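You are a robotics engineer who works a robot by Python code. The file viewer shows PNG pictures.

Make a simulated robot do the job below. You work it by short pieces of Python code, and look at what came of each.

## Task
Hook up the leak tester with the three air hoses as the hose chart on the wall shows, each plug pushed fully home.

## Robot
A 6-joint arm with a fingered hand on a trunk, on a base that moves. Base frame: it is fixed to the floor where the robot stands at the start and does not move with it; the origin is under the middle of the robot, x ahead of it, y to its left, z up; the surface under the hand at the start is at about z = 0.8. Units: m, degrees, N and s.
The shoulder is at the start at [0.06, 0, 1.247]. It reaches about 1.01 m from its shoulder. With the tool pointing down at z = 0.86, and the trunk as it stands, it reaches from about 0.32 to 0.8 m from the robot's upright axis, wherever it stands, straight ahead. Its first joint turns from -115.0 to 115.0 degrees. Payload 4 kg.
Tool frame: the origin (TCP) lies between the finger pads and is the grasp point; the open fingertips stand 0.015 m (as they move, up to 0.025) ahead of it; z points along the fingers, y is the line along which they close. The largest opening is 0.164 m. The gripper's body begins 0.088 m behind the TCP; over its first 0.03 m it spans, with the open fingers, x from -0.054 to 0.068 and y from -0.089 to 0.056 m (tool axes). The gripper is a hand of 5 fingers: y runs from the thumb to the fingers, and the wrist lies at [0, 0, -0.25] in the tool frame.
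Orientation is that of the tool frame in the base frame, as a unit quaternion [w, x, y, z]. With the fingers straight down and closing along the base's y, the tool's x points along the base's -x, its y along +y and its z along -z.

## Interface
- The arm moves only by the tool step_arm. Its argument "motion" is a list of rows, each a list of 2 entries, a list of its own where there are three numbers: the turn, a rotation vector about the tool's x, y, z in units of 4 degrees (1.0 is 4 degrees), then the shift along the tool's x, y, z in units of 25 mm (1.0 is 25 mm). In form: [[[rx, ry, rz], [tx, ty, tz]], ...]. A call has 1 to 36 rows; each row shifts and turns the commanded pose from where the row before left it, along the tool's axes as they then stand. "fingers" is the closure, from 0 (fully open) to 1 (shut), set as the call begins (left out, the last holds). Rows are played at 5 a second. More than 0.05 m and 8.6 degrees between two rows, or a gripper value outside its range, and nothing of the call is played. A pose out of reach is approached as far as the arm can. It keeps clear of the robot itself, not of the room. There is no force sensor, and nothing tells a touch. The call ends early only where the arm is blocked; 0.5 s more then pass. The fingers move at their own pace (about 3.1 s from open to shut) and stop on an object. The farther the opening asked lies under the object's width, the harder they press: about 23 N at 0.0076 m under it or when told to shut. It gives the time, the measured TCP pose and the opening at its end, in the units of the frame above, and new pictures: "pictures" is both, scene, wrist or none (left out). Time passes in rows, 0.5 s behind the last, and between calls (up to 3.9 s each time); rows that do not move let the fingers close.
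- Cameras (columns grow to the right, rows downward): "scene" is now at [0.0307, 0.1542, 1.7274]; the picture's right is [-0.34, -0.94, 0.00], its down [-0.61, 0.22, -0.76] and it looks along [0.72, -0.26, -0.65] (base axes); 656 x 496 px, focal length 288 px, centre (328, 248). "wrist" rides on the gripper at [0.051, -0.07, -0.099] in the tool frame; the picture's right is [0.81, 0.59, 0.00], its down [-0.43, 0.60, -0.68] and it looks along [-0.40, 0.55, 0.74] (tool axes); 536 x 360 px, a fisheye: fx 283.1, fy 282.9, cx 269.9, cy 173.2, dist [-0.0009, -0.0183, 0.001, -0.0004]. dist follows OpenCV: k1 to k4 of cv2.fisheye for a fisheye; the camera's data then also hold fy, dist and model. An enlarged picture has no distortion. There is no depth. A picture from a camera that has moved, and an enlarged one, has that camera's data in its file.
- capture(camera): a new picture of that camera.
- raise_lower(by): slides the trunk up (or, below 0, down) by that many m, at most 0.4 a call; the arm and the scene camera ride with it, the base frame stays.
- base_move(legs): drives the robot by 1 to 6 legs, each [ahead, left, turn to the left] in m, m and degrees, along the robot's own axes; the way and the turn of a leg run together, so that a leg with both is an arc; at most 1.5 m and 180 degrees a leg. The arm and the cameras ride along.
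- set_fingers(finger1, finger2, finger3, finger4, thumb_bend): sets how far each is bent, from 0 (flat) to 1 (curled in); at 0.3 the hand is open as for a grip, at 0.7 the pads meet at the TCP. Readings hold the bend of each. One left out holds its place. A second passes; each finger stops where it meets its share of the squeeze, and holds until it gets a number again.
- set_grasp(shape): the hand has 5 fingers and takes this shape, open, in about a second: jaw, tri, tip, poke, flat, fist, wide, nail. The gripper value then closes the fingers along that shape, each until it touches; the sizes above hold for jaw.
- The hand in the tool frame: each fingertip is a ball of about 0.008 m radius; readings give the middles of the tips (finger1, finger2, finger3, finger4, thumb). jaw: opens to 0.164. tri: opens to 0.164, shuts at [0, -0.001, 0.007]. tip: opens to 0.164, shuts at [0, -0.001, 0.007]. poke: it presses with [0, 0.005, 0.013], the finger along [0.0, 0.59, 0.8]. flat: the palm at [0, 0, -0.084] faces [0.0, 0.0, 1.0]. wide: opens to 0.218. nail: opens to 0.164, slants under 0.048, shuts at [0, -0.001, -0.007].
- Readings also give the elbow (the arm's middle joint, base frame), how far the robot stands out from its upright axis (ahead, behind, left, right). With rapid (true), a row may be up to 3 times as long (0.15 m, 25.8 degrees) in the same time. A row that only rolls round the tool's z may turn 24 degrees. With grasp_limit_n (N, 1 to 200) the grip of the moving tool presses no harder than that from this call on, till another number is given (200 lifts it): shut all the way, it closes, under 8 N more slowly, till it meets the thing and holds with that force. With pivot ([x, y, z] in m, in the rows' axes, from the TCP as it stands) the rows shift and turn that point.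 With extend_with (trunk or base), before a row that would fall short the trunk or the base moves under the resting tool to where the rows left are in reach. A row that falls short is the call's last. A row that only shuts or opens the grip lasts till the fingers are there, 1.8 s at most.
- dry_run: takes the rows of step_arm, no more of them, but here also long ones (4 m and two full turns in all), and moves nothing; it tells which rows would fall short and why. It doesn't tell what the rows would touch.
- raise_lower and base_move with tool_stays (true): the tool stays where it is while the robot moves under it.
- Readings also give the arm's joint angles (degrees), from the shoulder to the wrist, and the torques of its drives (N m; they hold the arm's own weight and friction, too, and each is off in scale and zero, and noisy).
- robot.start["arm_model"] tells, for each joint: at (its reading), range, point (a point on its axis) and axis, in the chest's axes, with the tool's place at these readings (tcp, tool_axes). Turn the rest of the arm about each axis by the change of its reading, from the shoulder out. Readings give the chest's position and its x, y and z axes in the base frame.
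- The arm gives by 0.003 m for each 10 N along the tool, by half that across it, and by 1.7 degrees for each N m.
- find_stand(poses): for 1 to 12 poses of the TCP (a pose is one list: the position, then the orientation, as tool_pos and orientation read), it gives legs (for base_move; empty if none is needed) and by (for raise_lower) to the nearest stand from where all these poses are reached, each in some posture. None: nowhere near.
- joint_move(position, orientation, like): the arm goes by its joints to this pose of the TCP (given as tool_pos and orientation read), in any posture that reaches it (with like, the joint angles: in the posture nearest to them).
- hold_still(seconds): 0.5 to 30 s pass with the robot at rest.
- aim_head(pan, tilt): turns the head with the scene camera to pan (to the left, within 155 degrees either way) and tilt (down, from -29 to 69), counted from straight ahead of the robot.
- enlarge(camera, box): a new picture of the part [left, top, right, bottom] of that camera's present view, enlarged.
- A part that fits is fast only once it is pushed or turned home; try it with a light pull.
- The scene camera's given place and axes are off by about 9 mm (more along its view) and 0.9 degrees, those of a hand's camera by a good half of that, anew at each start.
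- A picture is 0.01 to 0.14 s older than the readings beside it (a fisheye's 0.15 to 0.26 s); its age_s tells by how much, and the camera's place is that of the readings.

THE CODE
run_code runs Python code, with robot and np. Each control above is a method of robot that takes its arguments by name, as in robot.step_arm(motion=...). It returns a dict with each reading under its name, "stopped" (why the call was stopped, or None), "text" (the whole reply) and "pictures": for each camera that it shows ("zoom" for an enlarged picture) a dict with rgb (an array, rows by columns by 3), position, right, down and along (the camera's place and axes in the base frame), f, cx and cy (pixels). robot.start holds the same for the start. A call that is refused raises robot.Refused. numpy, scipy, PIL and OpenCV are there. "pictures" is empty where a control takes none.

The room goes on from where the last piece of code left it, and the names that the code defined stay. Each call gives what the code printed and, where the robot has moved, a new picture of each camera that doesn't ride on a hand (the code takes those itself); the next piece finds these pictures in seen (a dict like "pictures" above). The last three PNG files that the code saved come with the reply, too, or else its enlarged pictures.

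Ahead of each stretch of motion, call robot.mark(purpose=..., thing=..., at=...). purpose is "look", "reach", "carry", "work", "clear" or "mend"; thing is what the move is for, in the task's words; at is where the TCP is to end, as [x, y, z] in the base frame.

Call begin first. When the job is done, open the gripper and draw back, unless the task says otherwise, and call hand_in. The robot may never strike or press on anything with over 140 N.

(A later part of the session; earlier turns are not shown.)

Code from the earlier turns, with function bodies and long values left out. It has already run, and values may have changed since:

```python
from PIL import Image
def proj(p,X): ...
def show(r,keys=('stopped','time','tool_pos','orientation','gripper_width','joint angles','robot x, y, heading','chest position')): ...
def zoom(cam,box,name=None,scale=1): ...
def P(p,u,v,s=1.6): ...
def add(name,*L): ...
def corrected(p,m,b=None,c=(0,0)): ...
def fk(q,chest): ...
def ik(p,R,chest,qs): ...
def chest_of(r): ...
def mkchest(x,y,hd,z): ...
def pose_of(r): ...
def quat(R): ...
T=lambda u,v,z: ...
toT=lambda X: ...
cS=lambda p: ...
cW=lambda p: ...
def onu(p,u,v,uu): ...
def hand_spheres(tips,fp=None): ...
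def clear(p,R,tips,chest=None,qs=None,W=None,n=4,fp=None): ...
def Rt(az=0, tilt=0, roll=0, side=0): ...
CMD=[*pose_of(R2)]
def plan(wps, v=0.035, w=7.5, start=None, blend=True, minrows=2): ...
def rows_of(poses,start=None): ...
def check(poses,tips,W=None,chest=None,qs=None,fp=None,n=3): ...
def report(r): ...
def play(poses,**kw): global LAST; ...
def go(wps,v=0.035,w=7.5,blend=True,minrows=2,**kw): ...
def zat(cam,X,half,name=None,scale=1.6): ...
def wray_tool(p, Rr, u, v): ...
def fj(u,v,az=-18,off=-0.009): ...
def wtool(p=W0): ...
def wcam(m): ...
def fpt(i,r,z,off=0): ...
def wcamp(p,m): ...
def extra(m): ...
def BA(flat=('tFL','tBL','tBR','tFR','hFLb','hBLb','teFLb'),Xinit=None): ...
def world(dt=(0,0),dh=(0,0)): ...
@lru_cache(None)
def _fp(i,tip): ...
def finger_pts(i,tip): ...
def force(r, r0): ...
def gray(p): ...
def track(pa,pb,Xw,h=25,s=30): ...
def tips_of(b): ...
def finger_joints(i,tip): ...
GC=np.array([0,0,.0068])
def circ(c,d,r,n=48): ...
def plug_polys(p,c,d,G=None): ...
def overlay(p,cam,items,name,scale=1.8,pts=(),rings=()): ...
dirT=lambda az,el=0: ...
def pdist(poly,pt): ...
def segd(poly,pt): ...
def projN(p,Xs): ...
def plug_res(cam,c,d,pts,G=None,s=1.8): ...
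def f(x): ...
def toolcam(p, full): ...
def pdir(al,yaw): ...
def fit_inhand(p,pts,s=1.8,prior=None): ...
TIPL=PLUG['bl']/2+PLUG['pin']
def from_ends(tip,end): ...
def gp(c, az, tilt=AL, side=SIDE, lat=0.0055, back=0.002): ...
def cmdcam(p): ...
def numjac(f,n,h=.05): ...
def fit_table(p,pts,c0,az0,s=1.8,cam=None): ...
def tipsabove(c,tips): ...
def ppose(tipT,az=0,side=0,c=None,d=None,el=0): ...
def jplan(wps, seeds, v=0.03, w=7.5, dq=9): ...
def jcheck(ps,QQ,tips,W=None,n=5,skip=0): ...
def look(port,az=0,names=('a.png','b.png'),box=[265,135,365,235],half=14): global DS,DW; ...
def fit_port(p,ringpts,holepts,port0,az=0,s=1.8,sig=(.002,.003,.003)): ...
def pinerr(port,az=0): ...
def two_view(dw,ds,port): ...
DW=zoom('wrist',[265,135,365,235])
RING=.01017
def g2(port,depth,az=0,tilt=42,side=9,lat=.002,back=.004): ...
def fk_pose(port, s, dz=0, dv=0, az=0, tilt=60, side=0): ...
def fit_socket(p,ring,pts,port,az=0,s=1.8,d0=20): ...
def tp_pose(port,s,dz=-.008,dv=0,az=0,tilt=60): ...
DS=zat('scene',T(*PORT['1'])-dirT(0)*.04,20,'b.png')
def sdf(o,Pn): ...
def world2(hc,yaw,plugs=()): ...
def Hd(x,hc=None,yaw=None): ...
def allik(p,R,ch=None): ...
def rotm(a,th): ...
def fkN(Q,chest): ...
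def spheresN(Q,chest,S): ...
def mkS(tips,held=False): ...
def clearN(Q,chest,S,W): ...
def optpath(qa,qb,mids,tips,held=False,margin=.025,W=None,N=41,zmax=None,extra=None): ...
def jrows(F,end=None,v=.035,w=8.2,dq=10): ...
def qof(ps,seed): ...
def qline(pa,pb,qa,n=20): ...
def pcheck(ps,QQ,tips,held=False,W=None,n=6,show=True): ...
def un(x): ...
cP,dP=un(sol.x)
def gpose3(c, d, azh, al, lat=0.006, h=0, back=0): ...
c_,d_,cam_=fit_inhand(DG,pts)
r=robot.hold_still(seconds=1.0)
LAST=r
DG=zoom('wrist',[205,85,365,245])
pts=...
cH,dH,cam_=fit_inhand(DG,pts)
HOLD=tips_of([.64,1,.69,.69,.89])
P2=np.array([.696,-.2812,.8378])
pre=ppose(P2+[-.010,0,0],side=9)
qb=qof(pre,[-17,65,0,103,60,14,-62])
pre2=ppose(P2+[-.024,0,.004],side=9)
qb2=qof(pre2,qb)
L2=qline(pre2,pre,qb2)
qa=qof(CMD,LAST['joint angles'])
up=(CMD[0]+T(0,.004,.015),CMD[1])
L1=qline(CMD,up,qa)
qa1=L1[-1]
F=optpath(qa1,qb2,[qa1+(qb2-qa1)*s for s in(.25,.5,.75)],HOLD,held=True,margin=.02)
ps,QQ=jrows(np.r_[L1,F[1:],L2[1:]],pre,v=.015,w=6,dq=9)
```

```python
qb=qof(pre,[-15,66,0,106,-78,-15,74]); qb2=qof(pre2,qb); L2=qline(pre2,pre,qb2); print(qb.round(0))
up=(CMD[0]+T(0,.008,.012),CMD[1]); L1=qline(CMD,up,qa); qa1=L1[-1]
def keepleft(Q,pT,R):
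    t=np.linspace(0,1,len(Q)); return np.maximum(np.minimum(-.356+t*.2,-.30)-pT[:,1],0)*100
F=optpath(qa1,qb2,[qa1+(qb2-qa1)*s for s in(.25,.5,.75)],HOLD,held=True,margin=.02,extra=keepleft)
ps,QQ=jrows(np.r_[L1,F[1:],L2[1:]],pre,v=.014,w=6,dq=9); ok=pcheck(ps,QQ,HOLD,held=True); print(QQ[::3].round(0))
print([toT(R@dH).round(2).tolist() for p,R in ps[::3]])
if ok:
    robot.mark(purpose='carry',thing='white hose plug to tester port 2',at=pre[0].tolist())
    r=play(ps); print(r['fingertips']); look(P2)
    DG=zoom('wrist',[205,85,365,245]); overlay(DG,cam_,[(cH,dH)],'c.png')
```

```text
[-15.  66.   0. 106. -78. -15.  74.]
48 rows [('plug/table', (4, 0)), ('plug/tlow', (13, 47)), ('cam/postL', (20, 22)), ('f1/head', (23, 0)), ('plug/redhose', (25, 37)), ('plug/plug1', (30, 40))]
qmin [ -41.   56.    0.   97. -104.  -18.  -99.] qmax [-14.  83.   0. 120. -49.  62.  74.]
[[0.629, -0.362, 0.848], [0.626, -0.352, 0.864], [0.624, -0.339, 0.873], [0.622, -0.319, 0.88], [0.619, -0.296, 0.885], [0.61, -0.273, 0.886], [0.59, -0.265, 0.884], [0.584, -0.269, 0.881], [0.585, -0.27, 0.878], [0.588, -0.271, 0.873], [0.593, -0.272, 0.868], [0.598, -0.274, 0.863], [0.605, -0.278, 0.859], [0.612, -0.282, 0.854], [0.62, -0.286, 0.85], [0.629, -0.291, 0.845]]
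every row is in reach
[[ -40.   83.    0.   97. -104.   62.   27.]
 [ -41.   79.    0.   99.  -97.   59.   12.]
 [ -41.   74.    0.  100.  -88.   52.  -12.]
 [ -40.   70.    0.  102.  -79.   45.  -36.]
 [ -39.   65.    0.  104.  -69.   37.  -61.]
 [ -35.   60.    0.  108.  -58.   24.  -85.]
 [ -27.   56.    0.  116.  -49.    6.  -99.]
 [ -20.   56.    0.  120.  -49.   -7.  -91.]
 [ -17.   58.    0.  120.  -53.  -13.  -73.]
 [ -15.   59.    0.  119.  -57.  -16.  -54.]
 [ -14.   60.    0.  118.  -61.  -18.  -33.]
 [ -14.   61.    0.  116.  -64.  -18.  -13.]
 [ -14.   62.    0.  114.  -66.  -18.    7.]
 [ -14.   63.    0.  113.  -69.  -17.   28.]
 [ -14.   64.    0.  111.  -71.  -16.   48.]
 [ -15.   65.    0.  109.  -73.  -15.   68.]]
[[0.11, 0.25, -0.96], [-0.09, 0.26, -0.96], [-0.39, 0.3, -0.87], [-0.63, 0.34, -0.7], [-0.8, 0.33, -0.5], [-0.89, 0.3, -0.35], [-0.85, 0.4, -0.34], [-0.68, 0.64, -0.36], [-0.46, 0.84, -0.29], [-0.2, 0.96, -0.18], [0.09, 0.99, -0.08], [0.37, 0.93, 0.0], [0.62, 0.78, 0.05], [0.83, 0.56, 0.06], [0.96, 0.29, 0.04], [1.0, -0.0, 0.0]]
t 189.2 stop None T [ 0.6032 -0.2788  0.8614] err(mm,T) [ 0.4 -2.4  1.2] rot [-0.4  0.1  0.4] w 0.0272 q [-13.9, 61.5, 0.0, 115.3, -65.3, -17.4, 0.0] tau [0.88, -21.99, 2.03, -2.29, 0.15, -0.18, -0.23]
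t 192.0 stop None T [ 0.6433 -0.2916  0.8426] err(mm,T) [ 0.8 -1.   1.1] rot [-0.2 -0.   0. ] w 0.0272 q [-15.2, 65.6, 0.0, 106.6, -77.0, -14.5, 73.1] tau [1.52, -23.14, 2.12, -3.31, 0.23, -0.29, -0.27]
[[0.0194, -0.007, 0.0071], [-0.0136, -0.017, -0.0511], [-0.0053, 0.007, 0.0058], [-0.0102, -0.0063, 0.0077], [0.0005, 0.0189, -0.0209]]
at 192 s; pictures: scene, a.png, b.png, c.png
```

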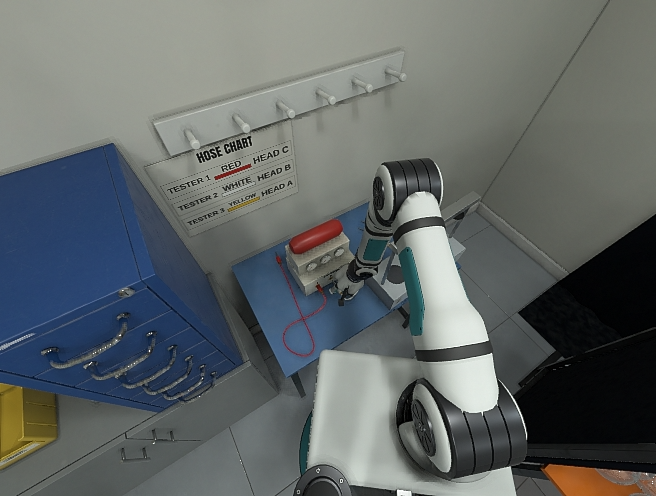

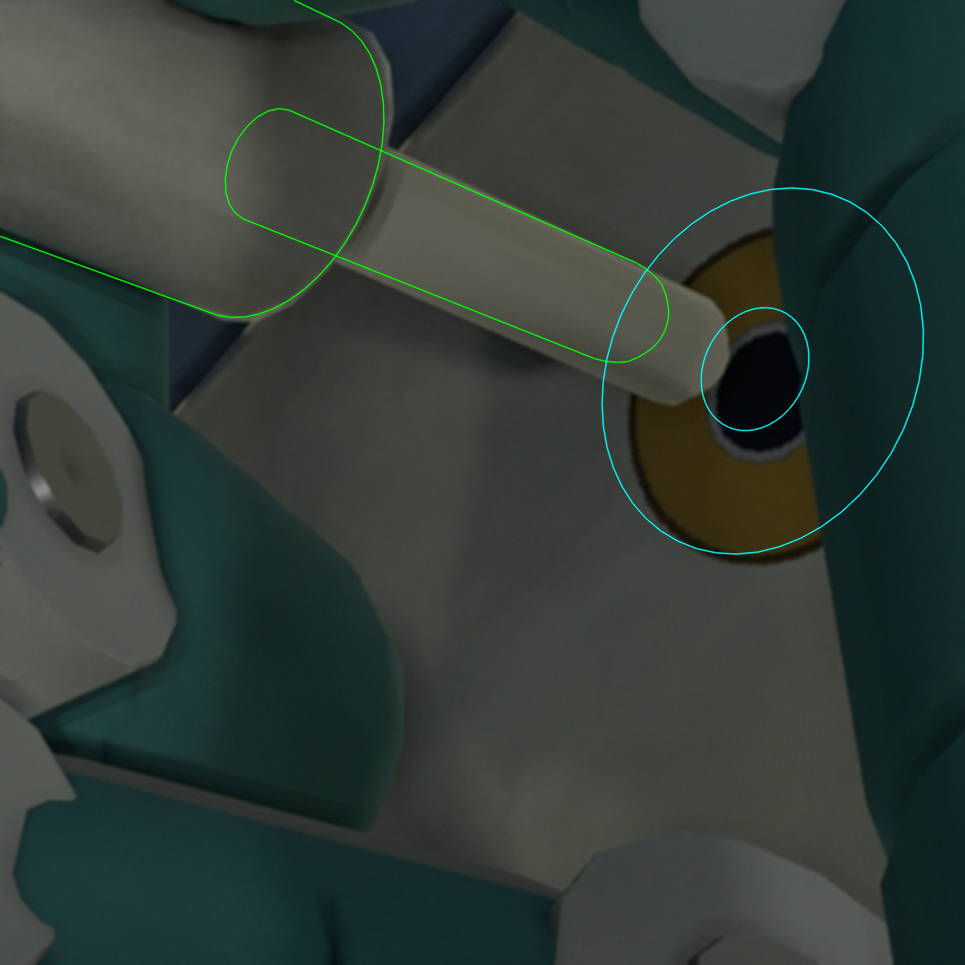

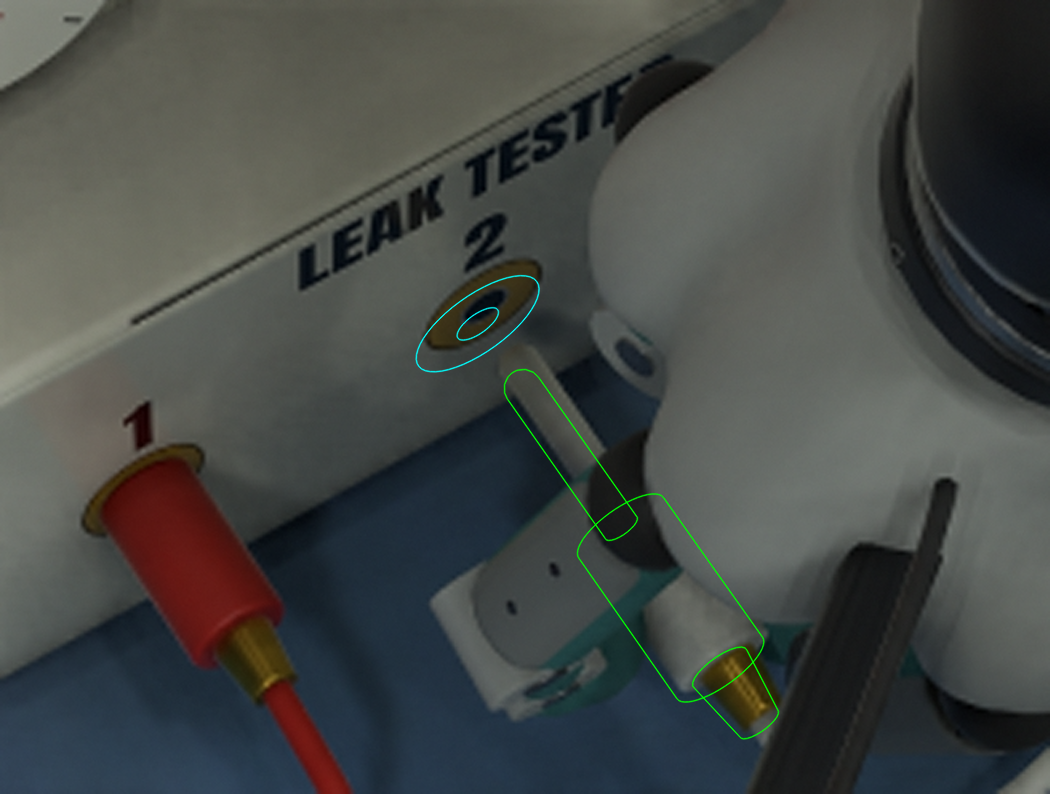

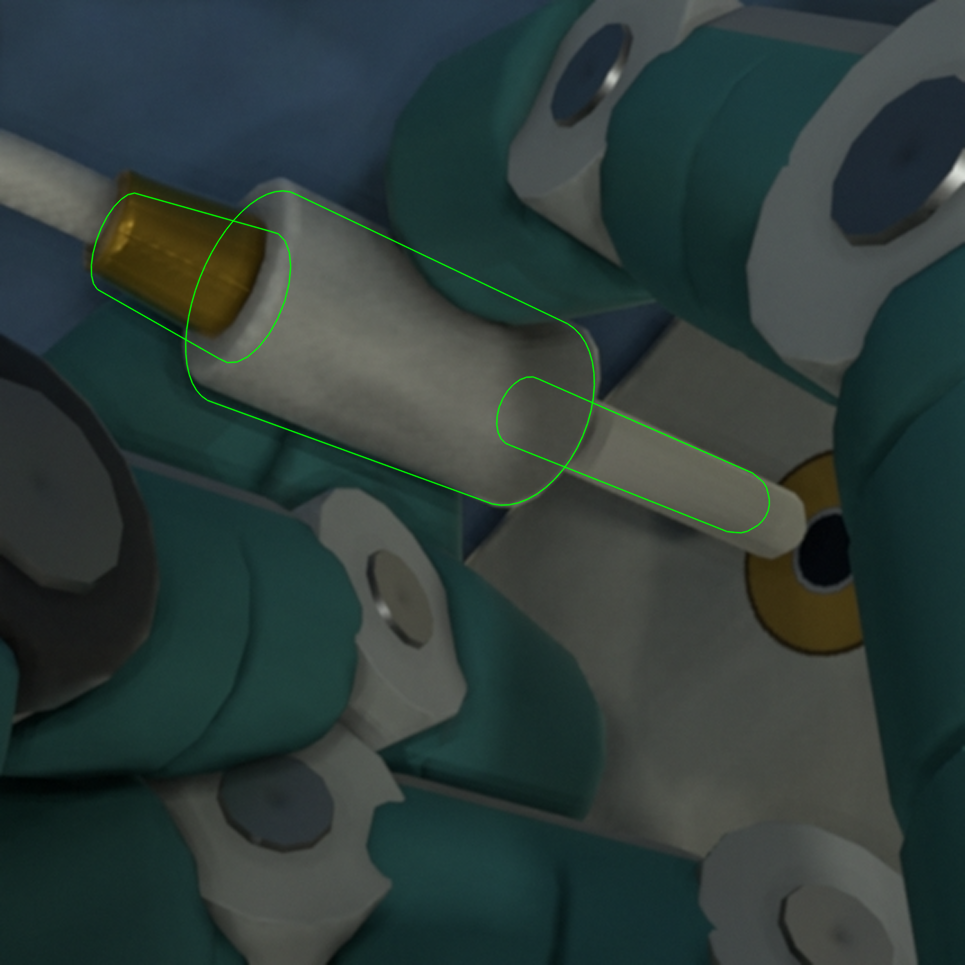

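```python
pts=dict(bar=[(280,178),(248,198),(300,185),(385,232),(597,350),(598,400),(560,470),(520,503),(495,505),(350,447),(200,385),(184,350)],fer=[(128,172),(190,195),(250,218),(90,268),(150,305),(205,335)],pin=[(610,402),(700,445),(790,488),(806,525),(775,558),(670,515),(575,475)])
cH,dH,cam_=fit_inhand(DG,pts)
P2w=fit_port(DW,[(690,275),(730,243),(770,229),(632,400),(630,440),(650,505),(700,552),(760,565),(815,548)],[(740,335),(775,322),(712,410),(725,450),(765,463),(800,448)],P2)
print(P2w); pinerr(P2w)
d=two_view((765-672,392-345),(484-516,304-358),P2w)
overlay(DW,cmdcam(DW),[(CMD[0]+CMD[1]@cH,CMD[1]@dH)],'a.png',rings=[(T(*P2w),dirT(0),RING),(T(*P2w),dirT(0),.004)])
```

```text
fwd,left,out(mm),alpha,yaw [-1.4  9.1 -1.5  8.2  1.6] sd [0.2 0.3 0.4 0.5 0.3] maxres 3.7
port offset mm [ 0.4 -0.2  1.7] res [-0.  -0.6  0.5  1.5  0.7  0.4  0.3 -0.4  0.8 -3.4 -2.2 -0.5 -3.1 -2.1
 -1.4]
[ 0.6964 -0.2814  0.8395]
tip - port (along,left,up) mm [-11.    2.1   3.7] plug yaw,pitch [2.  7.5]
hole - tip ball centre mm [10.6 -0.8 -0.6] res [-0.2  0.2 -0.4  0.2]
at 192 s; pictures: a.png
```

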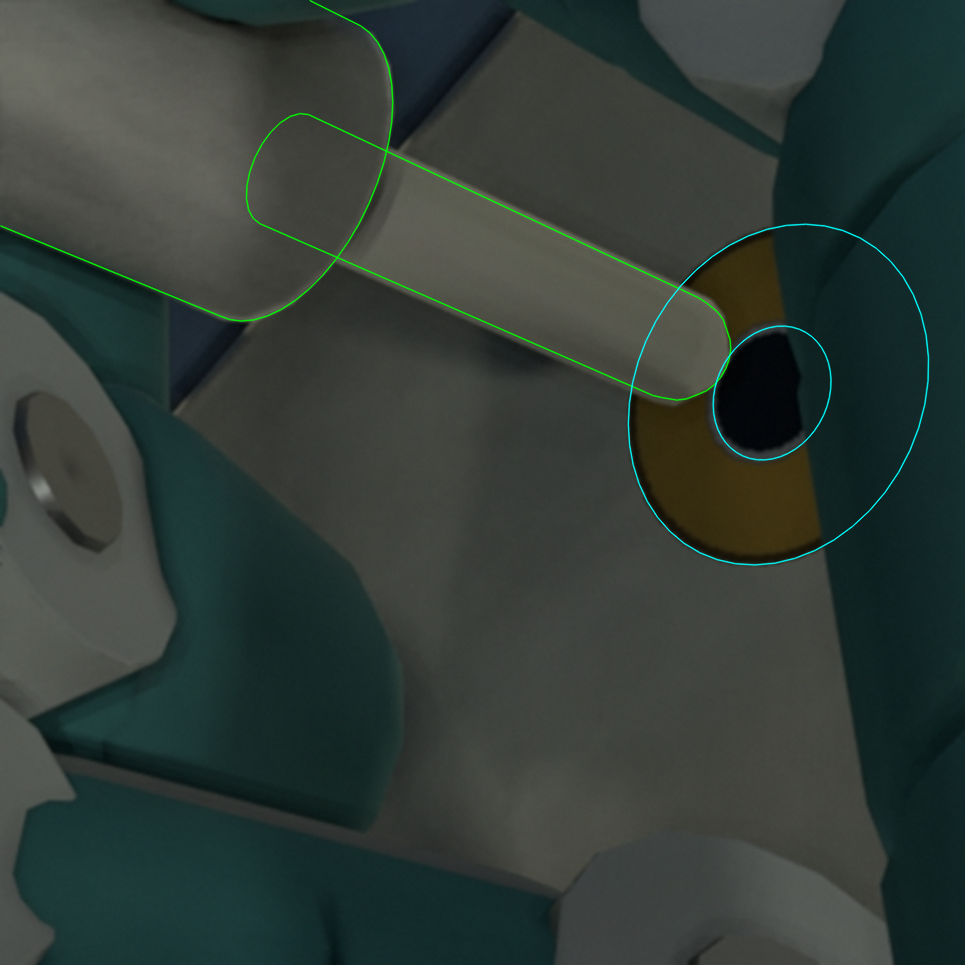

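```python
tipball=toT(CMD[0]+CMD[1]@(cH+dH*(TIPL-.0029))); P2c=tipball+d; print(P2c)
tg=ppose(P2c+[-.003,0,0],side=9); print(clear(*tg,HOLD,chest_of(LAST),LAST['joint angles'])[2])
robot.mark(purpose='work',thing='white hose plug into tester port 2',at=tg[0].tolist())
r=go([tg],v=.004,w=2.5); look(P2c); rfree=r
```

```text
[ 0.6932 -0.2803  0.8423]
[('f2/tlow', 22), ('f3/tlow', 25), ('f1/plug1', 28), ('f1/redhose', 29)]
t 193.2 stop None T [ 0.6474 -0.2912  0.8475] err(mm,T) [ 0.4 -1.1  1.3] rot [-0.2 -0.2  0.2] w 0.0274 q [-17.1, 65.1, 0.0, 102.5, -123.5, -13.1, 124.1] tau [1.03, -23.72, 2.07, -3.86, 0.18, -0.04, -0.22]
at 193 s; pictures: scene, a.png, b.png
```

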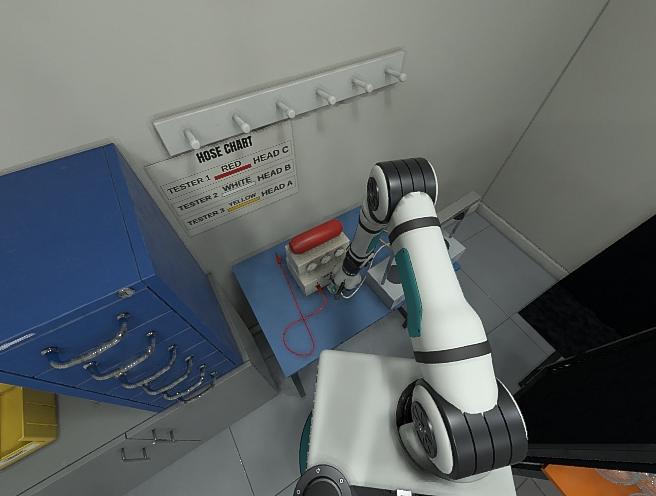

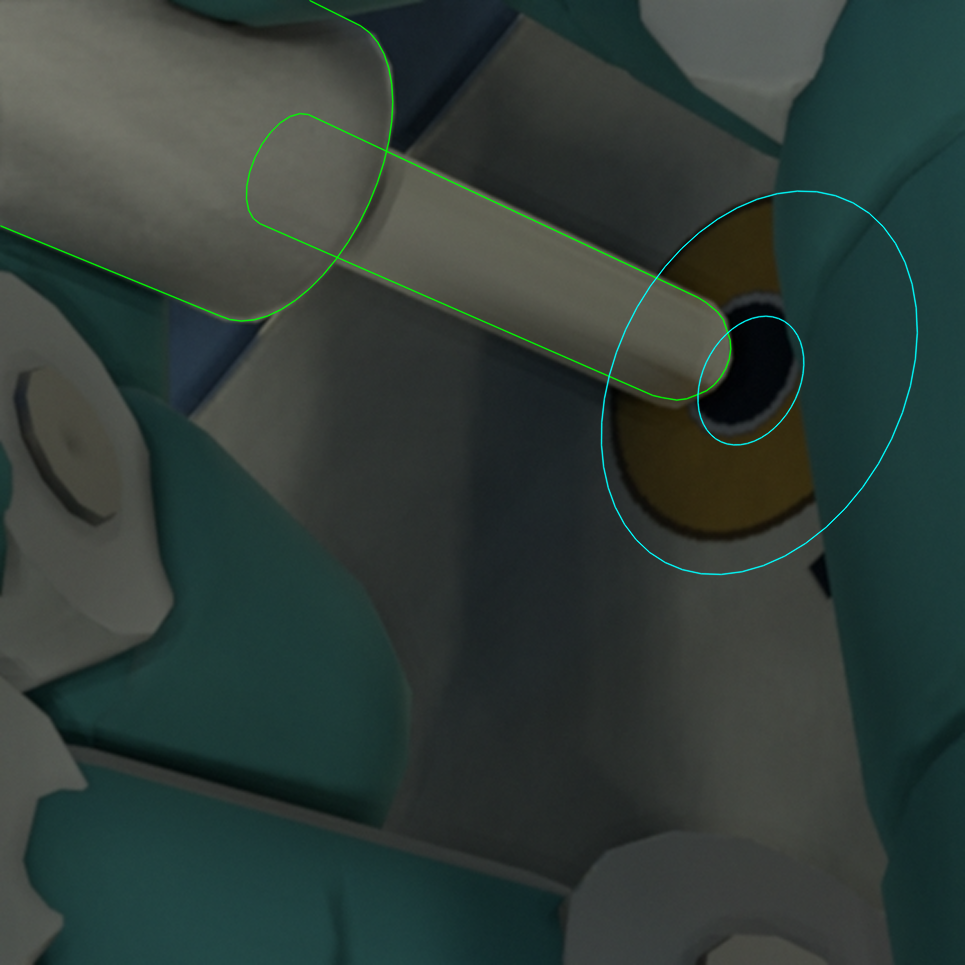

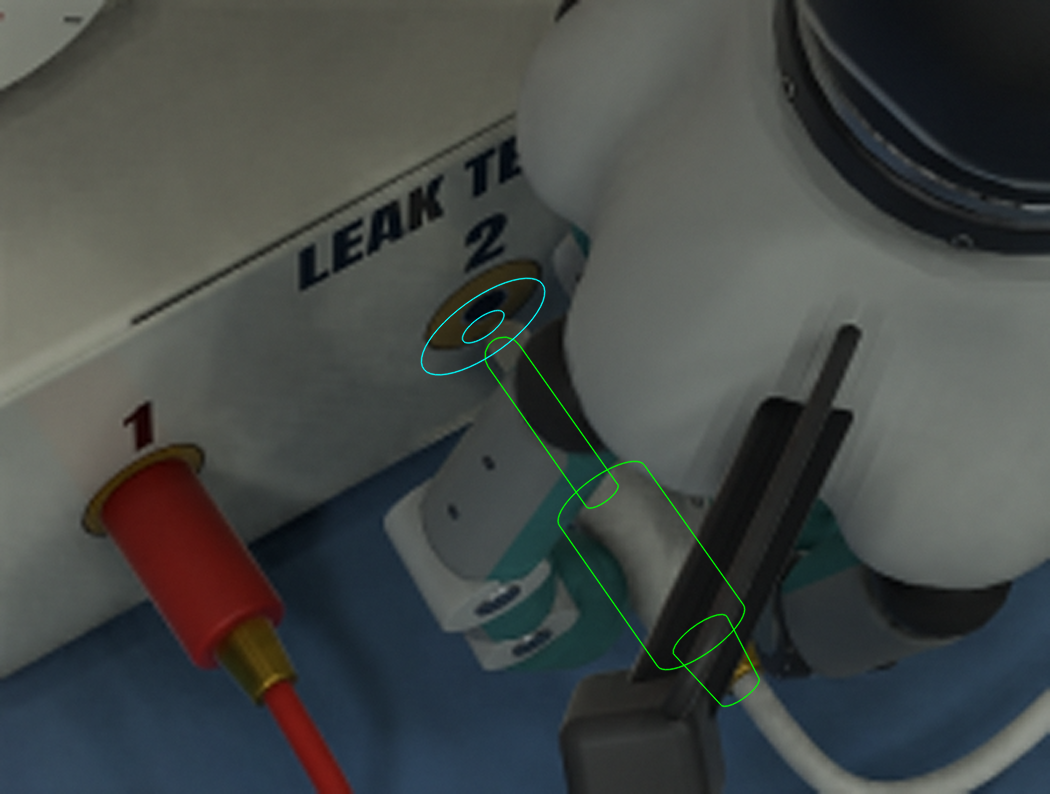

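```python
d=two_view((747-676,363-347),(484-512,304-340),P2c)
im=Image.fromarray(DS['rgb'].astype(np.uint8)).crop((250,140,390,280)).resize((980,980),Image.BICUBIC)
a=np.asarray(im).astype(float); a=np.clip((a-a.min())/(np.percentile(a,99)-a.min())*255,0,255); Image.fromarray(a.astype(np.uint8)).save('a.png')
```

```text
hole - tip ball centre mm [ 9.2 -0.9 -4.1] res [ 0.1 -0.1  0.2 -0.1]
at 193 s; pictures: a.png
```

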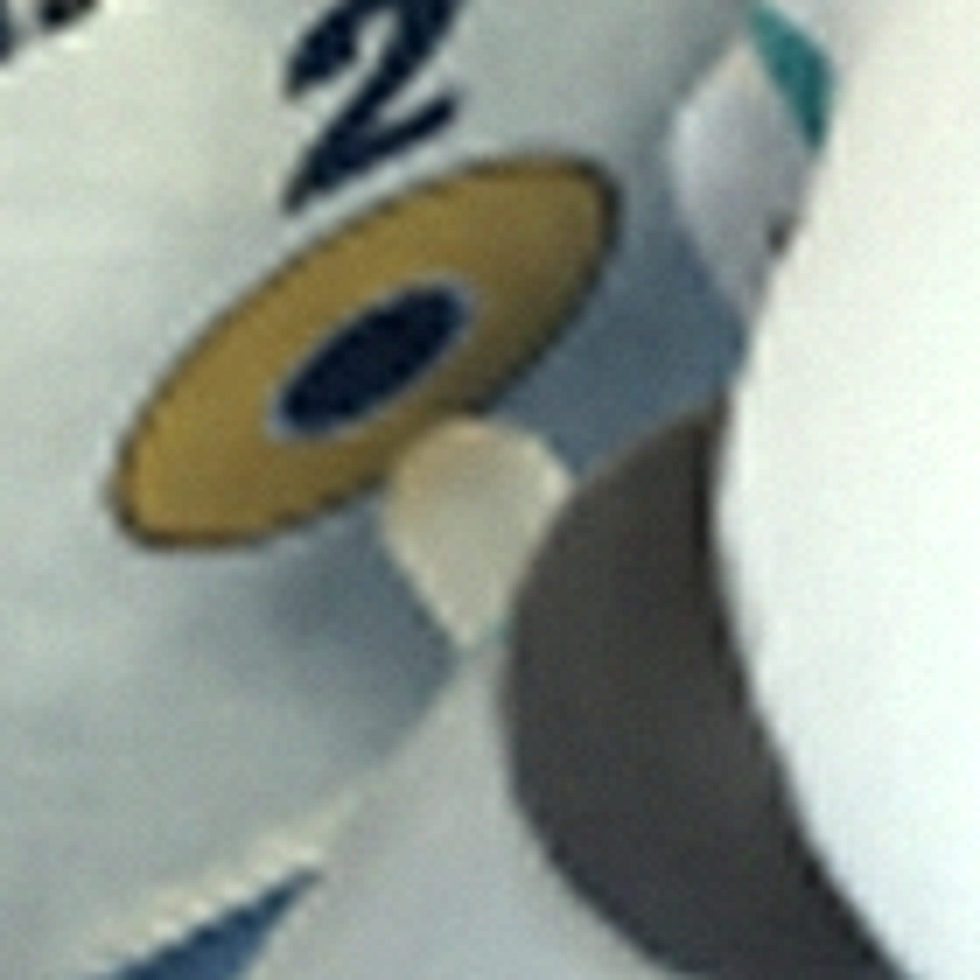

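```python
d=two_view((747-676,363-347),(-22.8,-33.6),P2c)
tipball=toT(CMD[0]+CMD[1]@(cH+dH*(TIPL-.0029))); print(tipball+d)
P2w=fit_port(DW,[(665,264),(700,230),(740,206),(770,196),(611,405),(618,460),(650,513),(715,542),(770,528),(812,502)],[],P2c,sig=(.004,.004,.004)); print(P2w)
cam=cmdcam(DW); cs=cS(DS); Xp=T(*P2c)
Jw=np.array([(proj(cam,Xp+T(*e)*.001)-proj(cam,Xp))*1.8 for e in np.eye(3)]).T
Js=np.array([(proj(cs,Xp+T(*e)*.001)-proj(cs,Xp))*1.6 for e in np.eye(3)]).T
print(Jw.round(1),Js.round(1))
```

```text
hole - tip ball centre mm [ 8.  -0.6 -3. ] res [-0.7  0.8 -1.7  0.6]
[ 0.6953 -0.2809  0.8393]
port offset mm [ 0.9  0.  -1.8] res [-1.2 -0.5  0.4  0.7 -0.6  0.4  1.4 -0.4  0.1 -0.3]
[ 0.6941 -0.2802  0.8405]
[[ 12.4  12.2   7.6]
 [  5.6 -13.   11.7]] [[-3.5 -5.6  0.1]
 [-5.   3.1 -3.1]]
at 193 s; pictures: none, as the robot has not moved
```

```python
P2c=np.array([.695,-.2807,.8398])
r=go([ppose(P2c+[-.002,0,0],side=9),ppose(P2c+[.0015,0,0],side=9)],v=.002,w=2.5); print(force(r,rfree)); look(P2c)
```

```text
t 194.7 stop None T [ 0.6535 -0.2923  0.8447] err(mm,T) [ 0.2 -1.8  0.9] rot [-0.2 -0.2  0.2] w 0.0268 q [-17.3, 65.8, 0.0, 101.1, -125.7, -13.5, 126.6] tau [1.0, -23.31, 2.06, -4.59, 0.11, -0.03, -0.2]
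[ 1.1  0.2 -1.5]
at 195 s; pictures: scene, a.png, b.png
```

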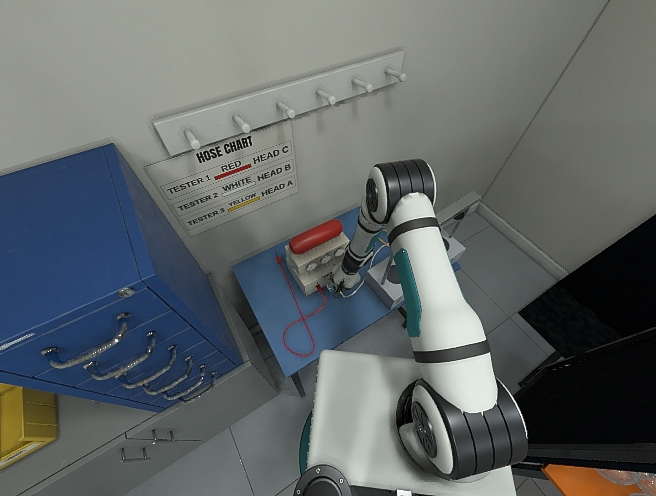

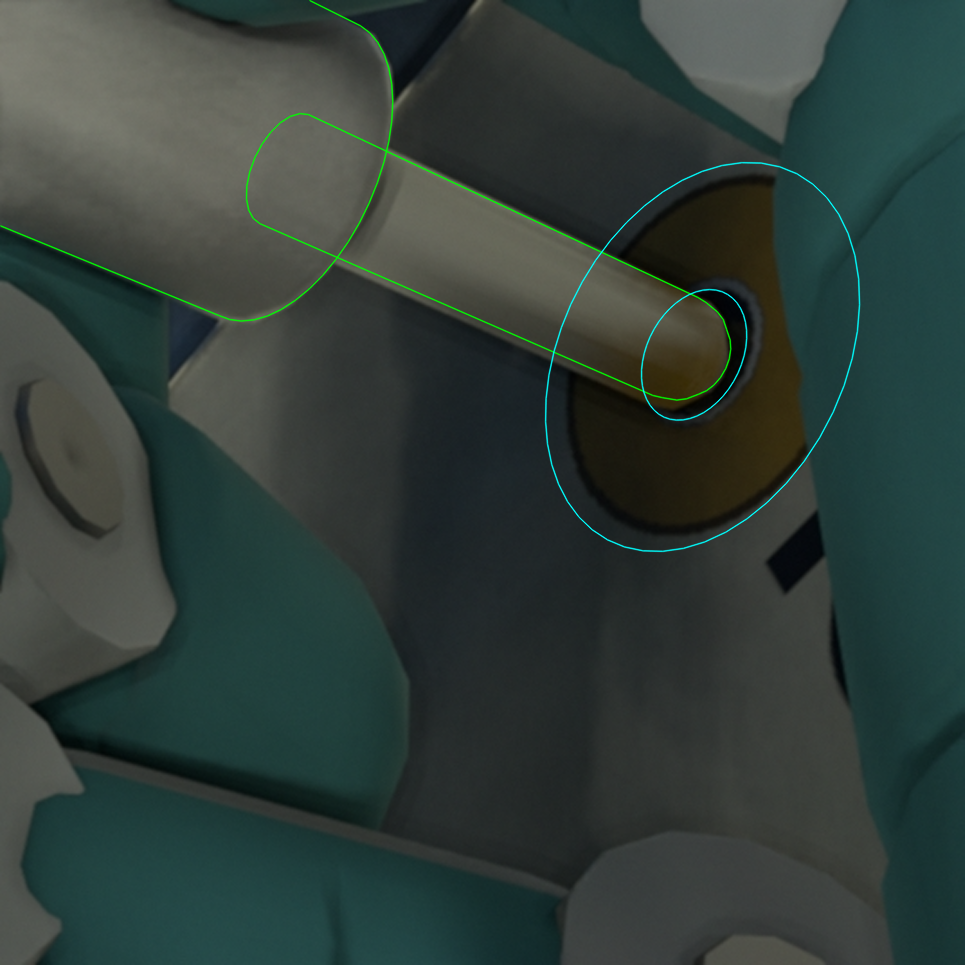

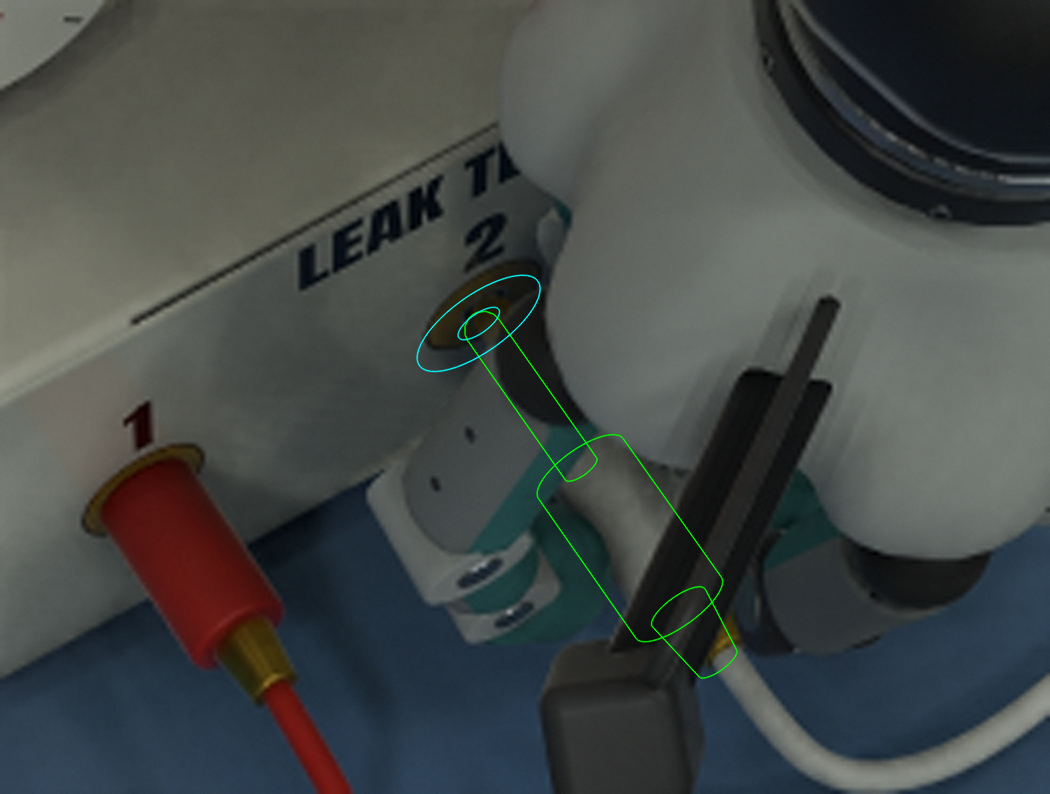

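```python
P2c=P2c+[0,.0004,0]
tg=ppose(P2c+[.0145,0,0],side=9); print(clear(*tg,HOLD,chest_of(LAST),LAST['joint angles'])[2])
r=go([tg],v=.0025,w=2.5); print(force(r,rfree)); look(P2c)
DG=zoom('wrist',[205,85,365,245]); overlay(DG,cam_,[(cH,dH)],'c.png')
```

```text
[('f2/tlow', 4), ('f3/tlow', 6), ('f5/tlow', 14), ('f1/plug1', 21)]
t 196.7 stop None T [ 0.667  -0.2915  0.8446] err(mm,T) [ 0.7 -1.3  0.8] rot [-0.2 -0.   0.1] w 0.0257 q [-17.8, 66.5, 0.0, 98.8, -131.2, -14.5, 132.8] tau [0.36, -25.61, 2.02, -6.79, 0.39, -0.04, -0.29]
[4.2 1.1 0.9]
at 197 s; pictures: scene, a.png, b.png, c.png
```

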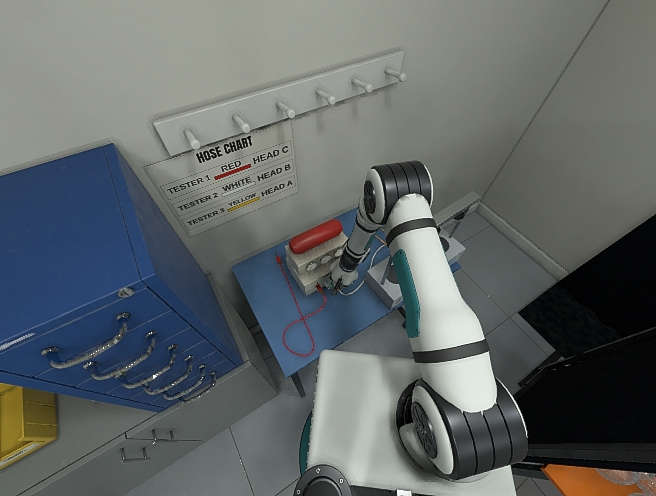

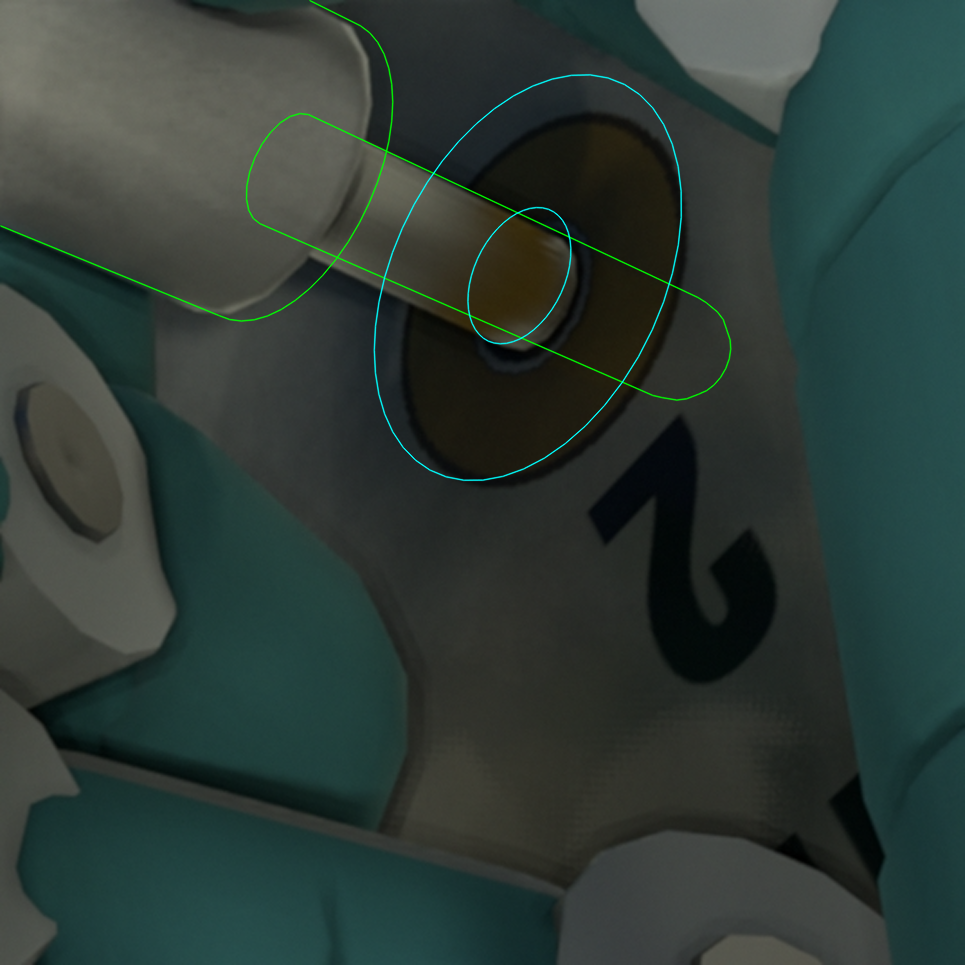

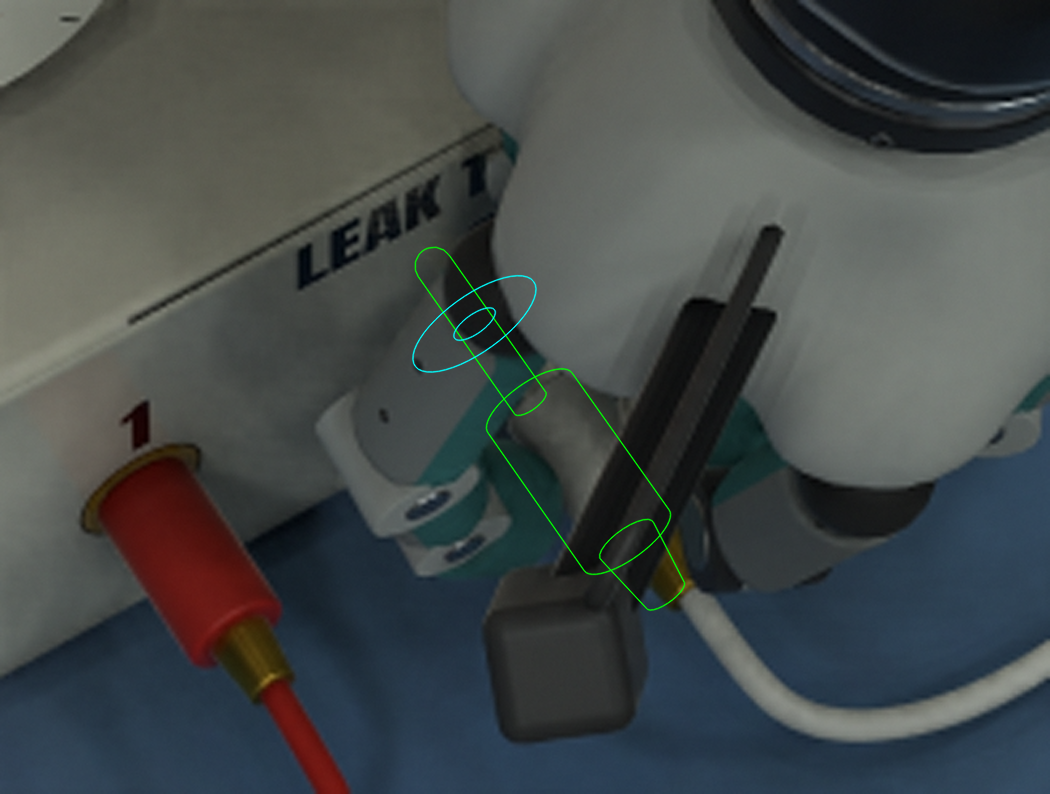

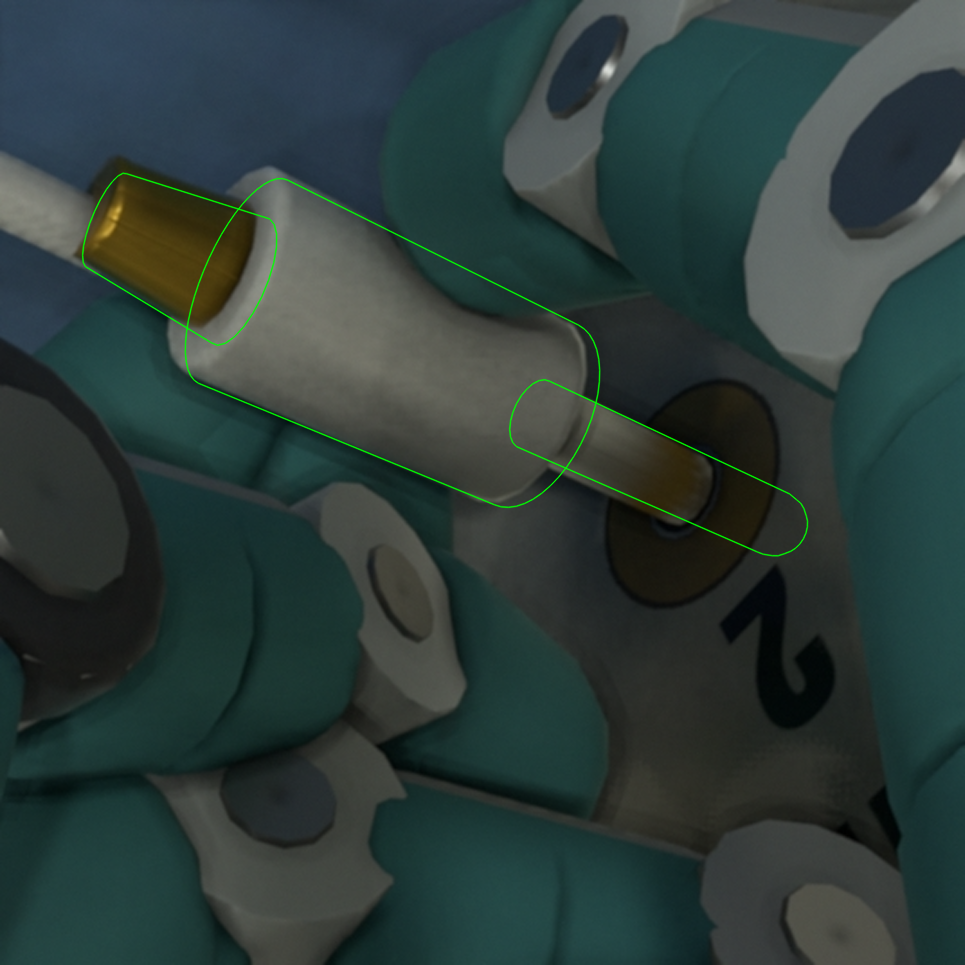

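```python
ring=[(645,415),(690,385),(730,379),(765,400),(780,450),(770,510),(735,570),(665,607),(625,592),(605,540)]
pts=dict(bar=[(268,167),(235,185),(285,173),(383,228),(580,335),(586,385),(555,455),(510,495),(485,500),(340,440),(185,370),(168,335)],fer=[(118,158),(180,182),(240,207),(78,255),(135,292),(192,324)],pin=[(598,405),(650,432),(690,452),(560,472),(610,495),(660,517)])
(Xp,c_,d_),x=fit_socket(DG,ring,pts,P2c,d0=12); print(toT(Xp))
overlay(DG,cmdcam(DG),[(c_,d_)],'a.png',rings=[(Xp,dirT(0),RING)])
```

```text
port offset [ 1.2 -0.3  0.7] depth 12.0 yaw -0.5 pitch 1.8 sd [0.5 0.2 0.5 0.5 0.6 1.2] maxres 3.3
[ 0.6962 -0.2806  0.8405]
at 197 s; pictures: a.png
```

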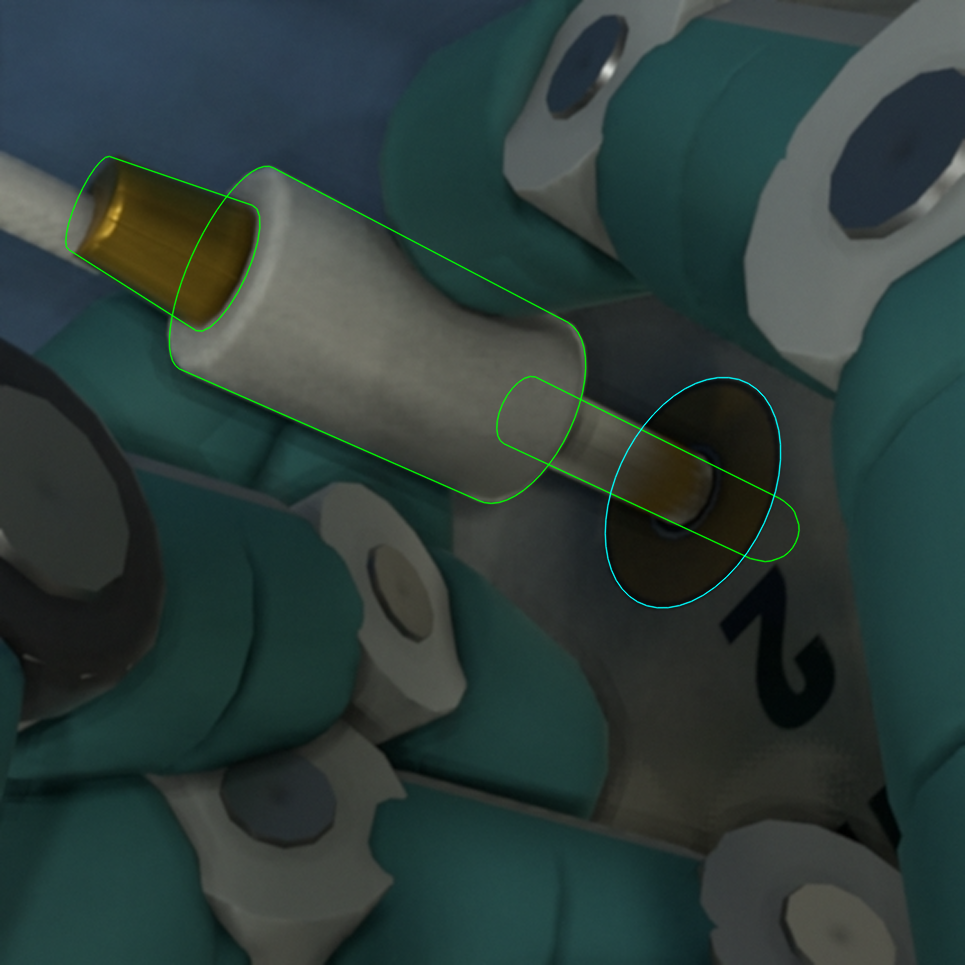

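```python
F2=np.array([np.cos(np.radians(54)),np.sin(np.radians(54)),0]); PC=GC+F2*.004
def pin_pose(port,s,dz=0,dv=0,az=0,tilt=22,side=5):
    R=Rt(az=az,tilt=tilt,side=side,roll=126); return (T(*port)-dirT(az)*s+dirT(az+90)*dv+[0,0,dz]-R@PC,R)
P2s=np.array([.6955,-.2806,.8405])
OPS=tips_of([.61,1,.64,.63,.89]); CLS=tips_of([.676,1,.676,.63,.89])
ch=chest_of(LAST); qn=LAST['joint angles']
print('open here',clear(*CMD,OPS,ch,qn,n=4)[2])
for tilt in(12,20,28,36):
    for s in(.053,.030):
        g=pin_pose(P2s,s,tilt=tilt); q,e,c=clear(*g,CLS,ch,qn,n=4); print(tilt,s,q.round(0),c)
g=pin_pose(P2s,.053,tilt=22)
print([toT(g[0]+g[1]@np.array(t)).round(4) for t in CLS])
```

```text
open here [('f3/tlow', 0), ('f2/tlow', 4), ('f5/tlow', 14), ('f1/plug1', 17)]
12 0.053 [-19.  64.   0. 108. -78.  -9.  97.] [('f4/table', 27), ('f1/redhose', 29), ('f1/plug1', 29), ('f3/table', 32)]
12 0.03 [-20.  65.   0. 104. -97.  -8. 116.] [('f2/tlow', 12), ('f1/plug1', 21), ('f1/tlow', 23), ('f3/tlow', 23)]
20 0.053 [-18.  65.   0. 112. -39. -18.  56.] [('f4/table', 24), ('f1/redhose', 29), ('f1/plug1', 30), ('f3/table', 32)]
20 0.03 [-19.  66.   0. 108. -44. -16.  63.] [('f2/tlow', 19), ('f1/plug1', 22), ('f4/table', 24), ('f3/tlow', 25)]
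28 0.053 [-16.  67.   0. 115. -29. -30.  45.] [('f4/table', 21), ('f1/redhose', 29), ('f1/plug1', 32), ('f3/table', 32)]
28 0.03 [-17.  67.   0. 112. -31. -27.  48.] [('f4/table', 21), ('f1/plug1', 22), ('f3/tlow', 25), ('f1/tlow', 25)]
36 0.053 [-15.  70.   0. 116. -26. -42.  40.] [('f4/table', 19), ('f1/redhose', 29), ('f3/table', 32), ('f1/plug1', 33)]
36 0.03 [-16.  70.   0. 113. -27. -39.  42.] [('f4/table', 19), ('f1/plug1', 22), ('f3/tlow', 25), ('f1/tlow', 25)]
[array([ 0.6424, -0.2682,  0.8419]), array([ 0.5967, -0.2844,  0.8842]), array([ 0.6424, -0.2931,  0.8397]), array([ 0.6214, -0.2934,  0.8311]), array([ 0.6378, -0.2923,  0.8731])]
at 197 s; pictures: none, as the robot has not moved
```

```python
g=pin_pose(P2s,.053,dz=.0005,tilt=22)
robot.mark(purpose='work',thing='white hose plug into tester port 2',at=pin_pose(P2s,.029,tilt=22)[0].tolist())
r=robot.set_fingers(finger1=.61,finger3=.655,finger4=.63); LAST=r
r=go([g],v=.008,w=5); rfree=r; print(r['fingertips'])
DI=zoom('wrist',[205,65,385,245]); overlay(DI,cmdcam(DI),[(T(*P2s)+dirT(0)*(.012-TIPL),dirT(0))],'a.png',rings=[(T(*P2s),dirT(0),RING)])
DS=zat('scene',T(*P2s)-dirT(0)*.04,18,'b.png')
```

```text
t 200.0 stop None T [ 0.6367 -0.2828  0.8475] err(mm,T) [ 0.5 -1.7  1.7] rot [-0.1  0.2  0.1] w 0.0286 q [-17.1, 64.7, 0.0, 113.3, -35.6, -20.7, 52.0] tau [1.3, -22.22, 2.03, -2.93, 0.06, -0.31, -0.21]
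[[0.0252, -0.0079, 0.007], [-0.0142, -0.0175, -0.0501], [-0.0106, 0.0156, 0.0058], [-0.0206, -0.0073, 0.0069], [0.0001, 0.0183, -0.0181]]
at 201 s; pictures: scene, a.png, b.png
```

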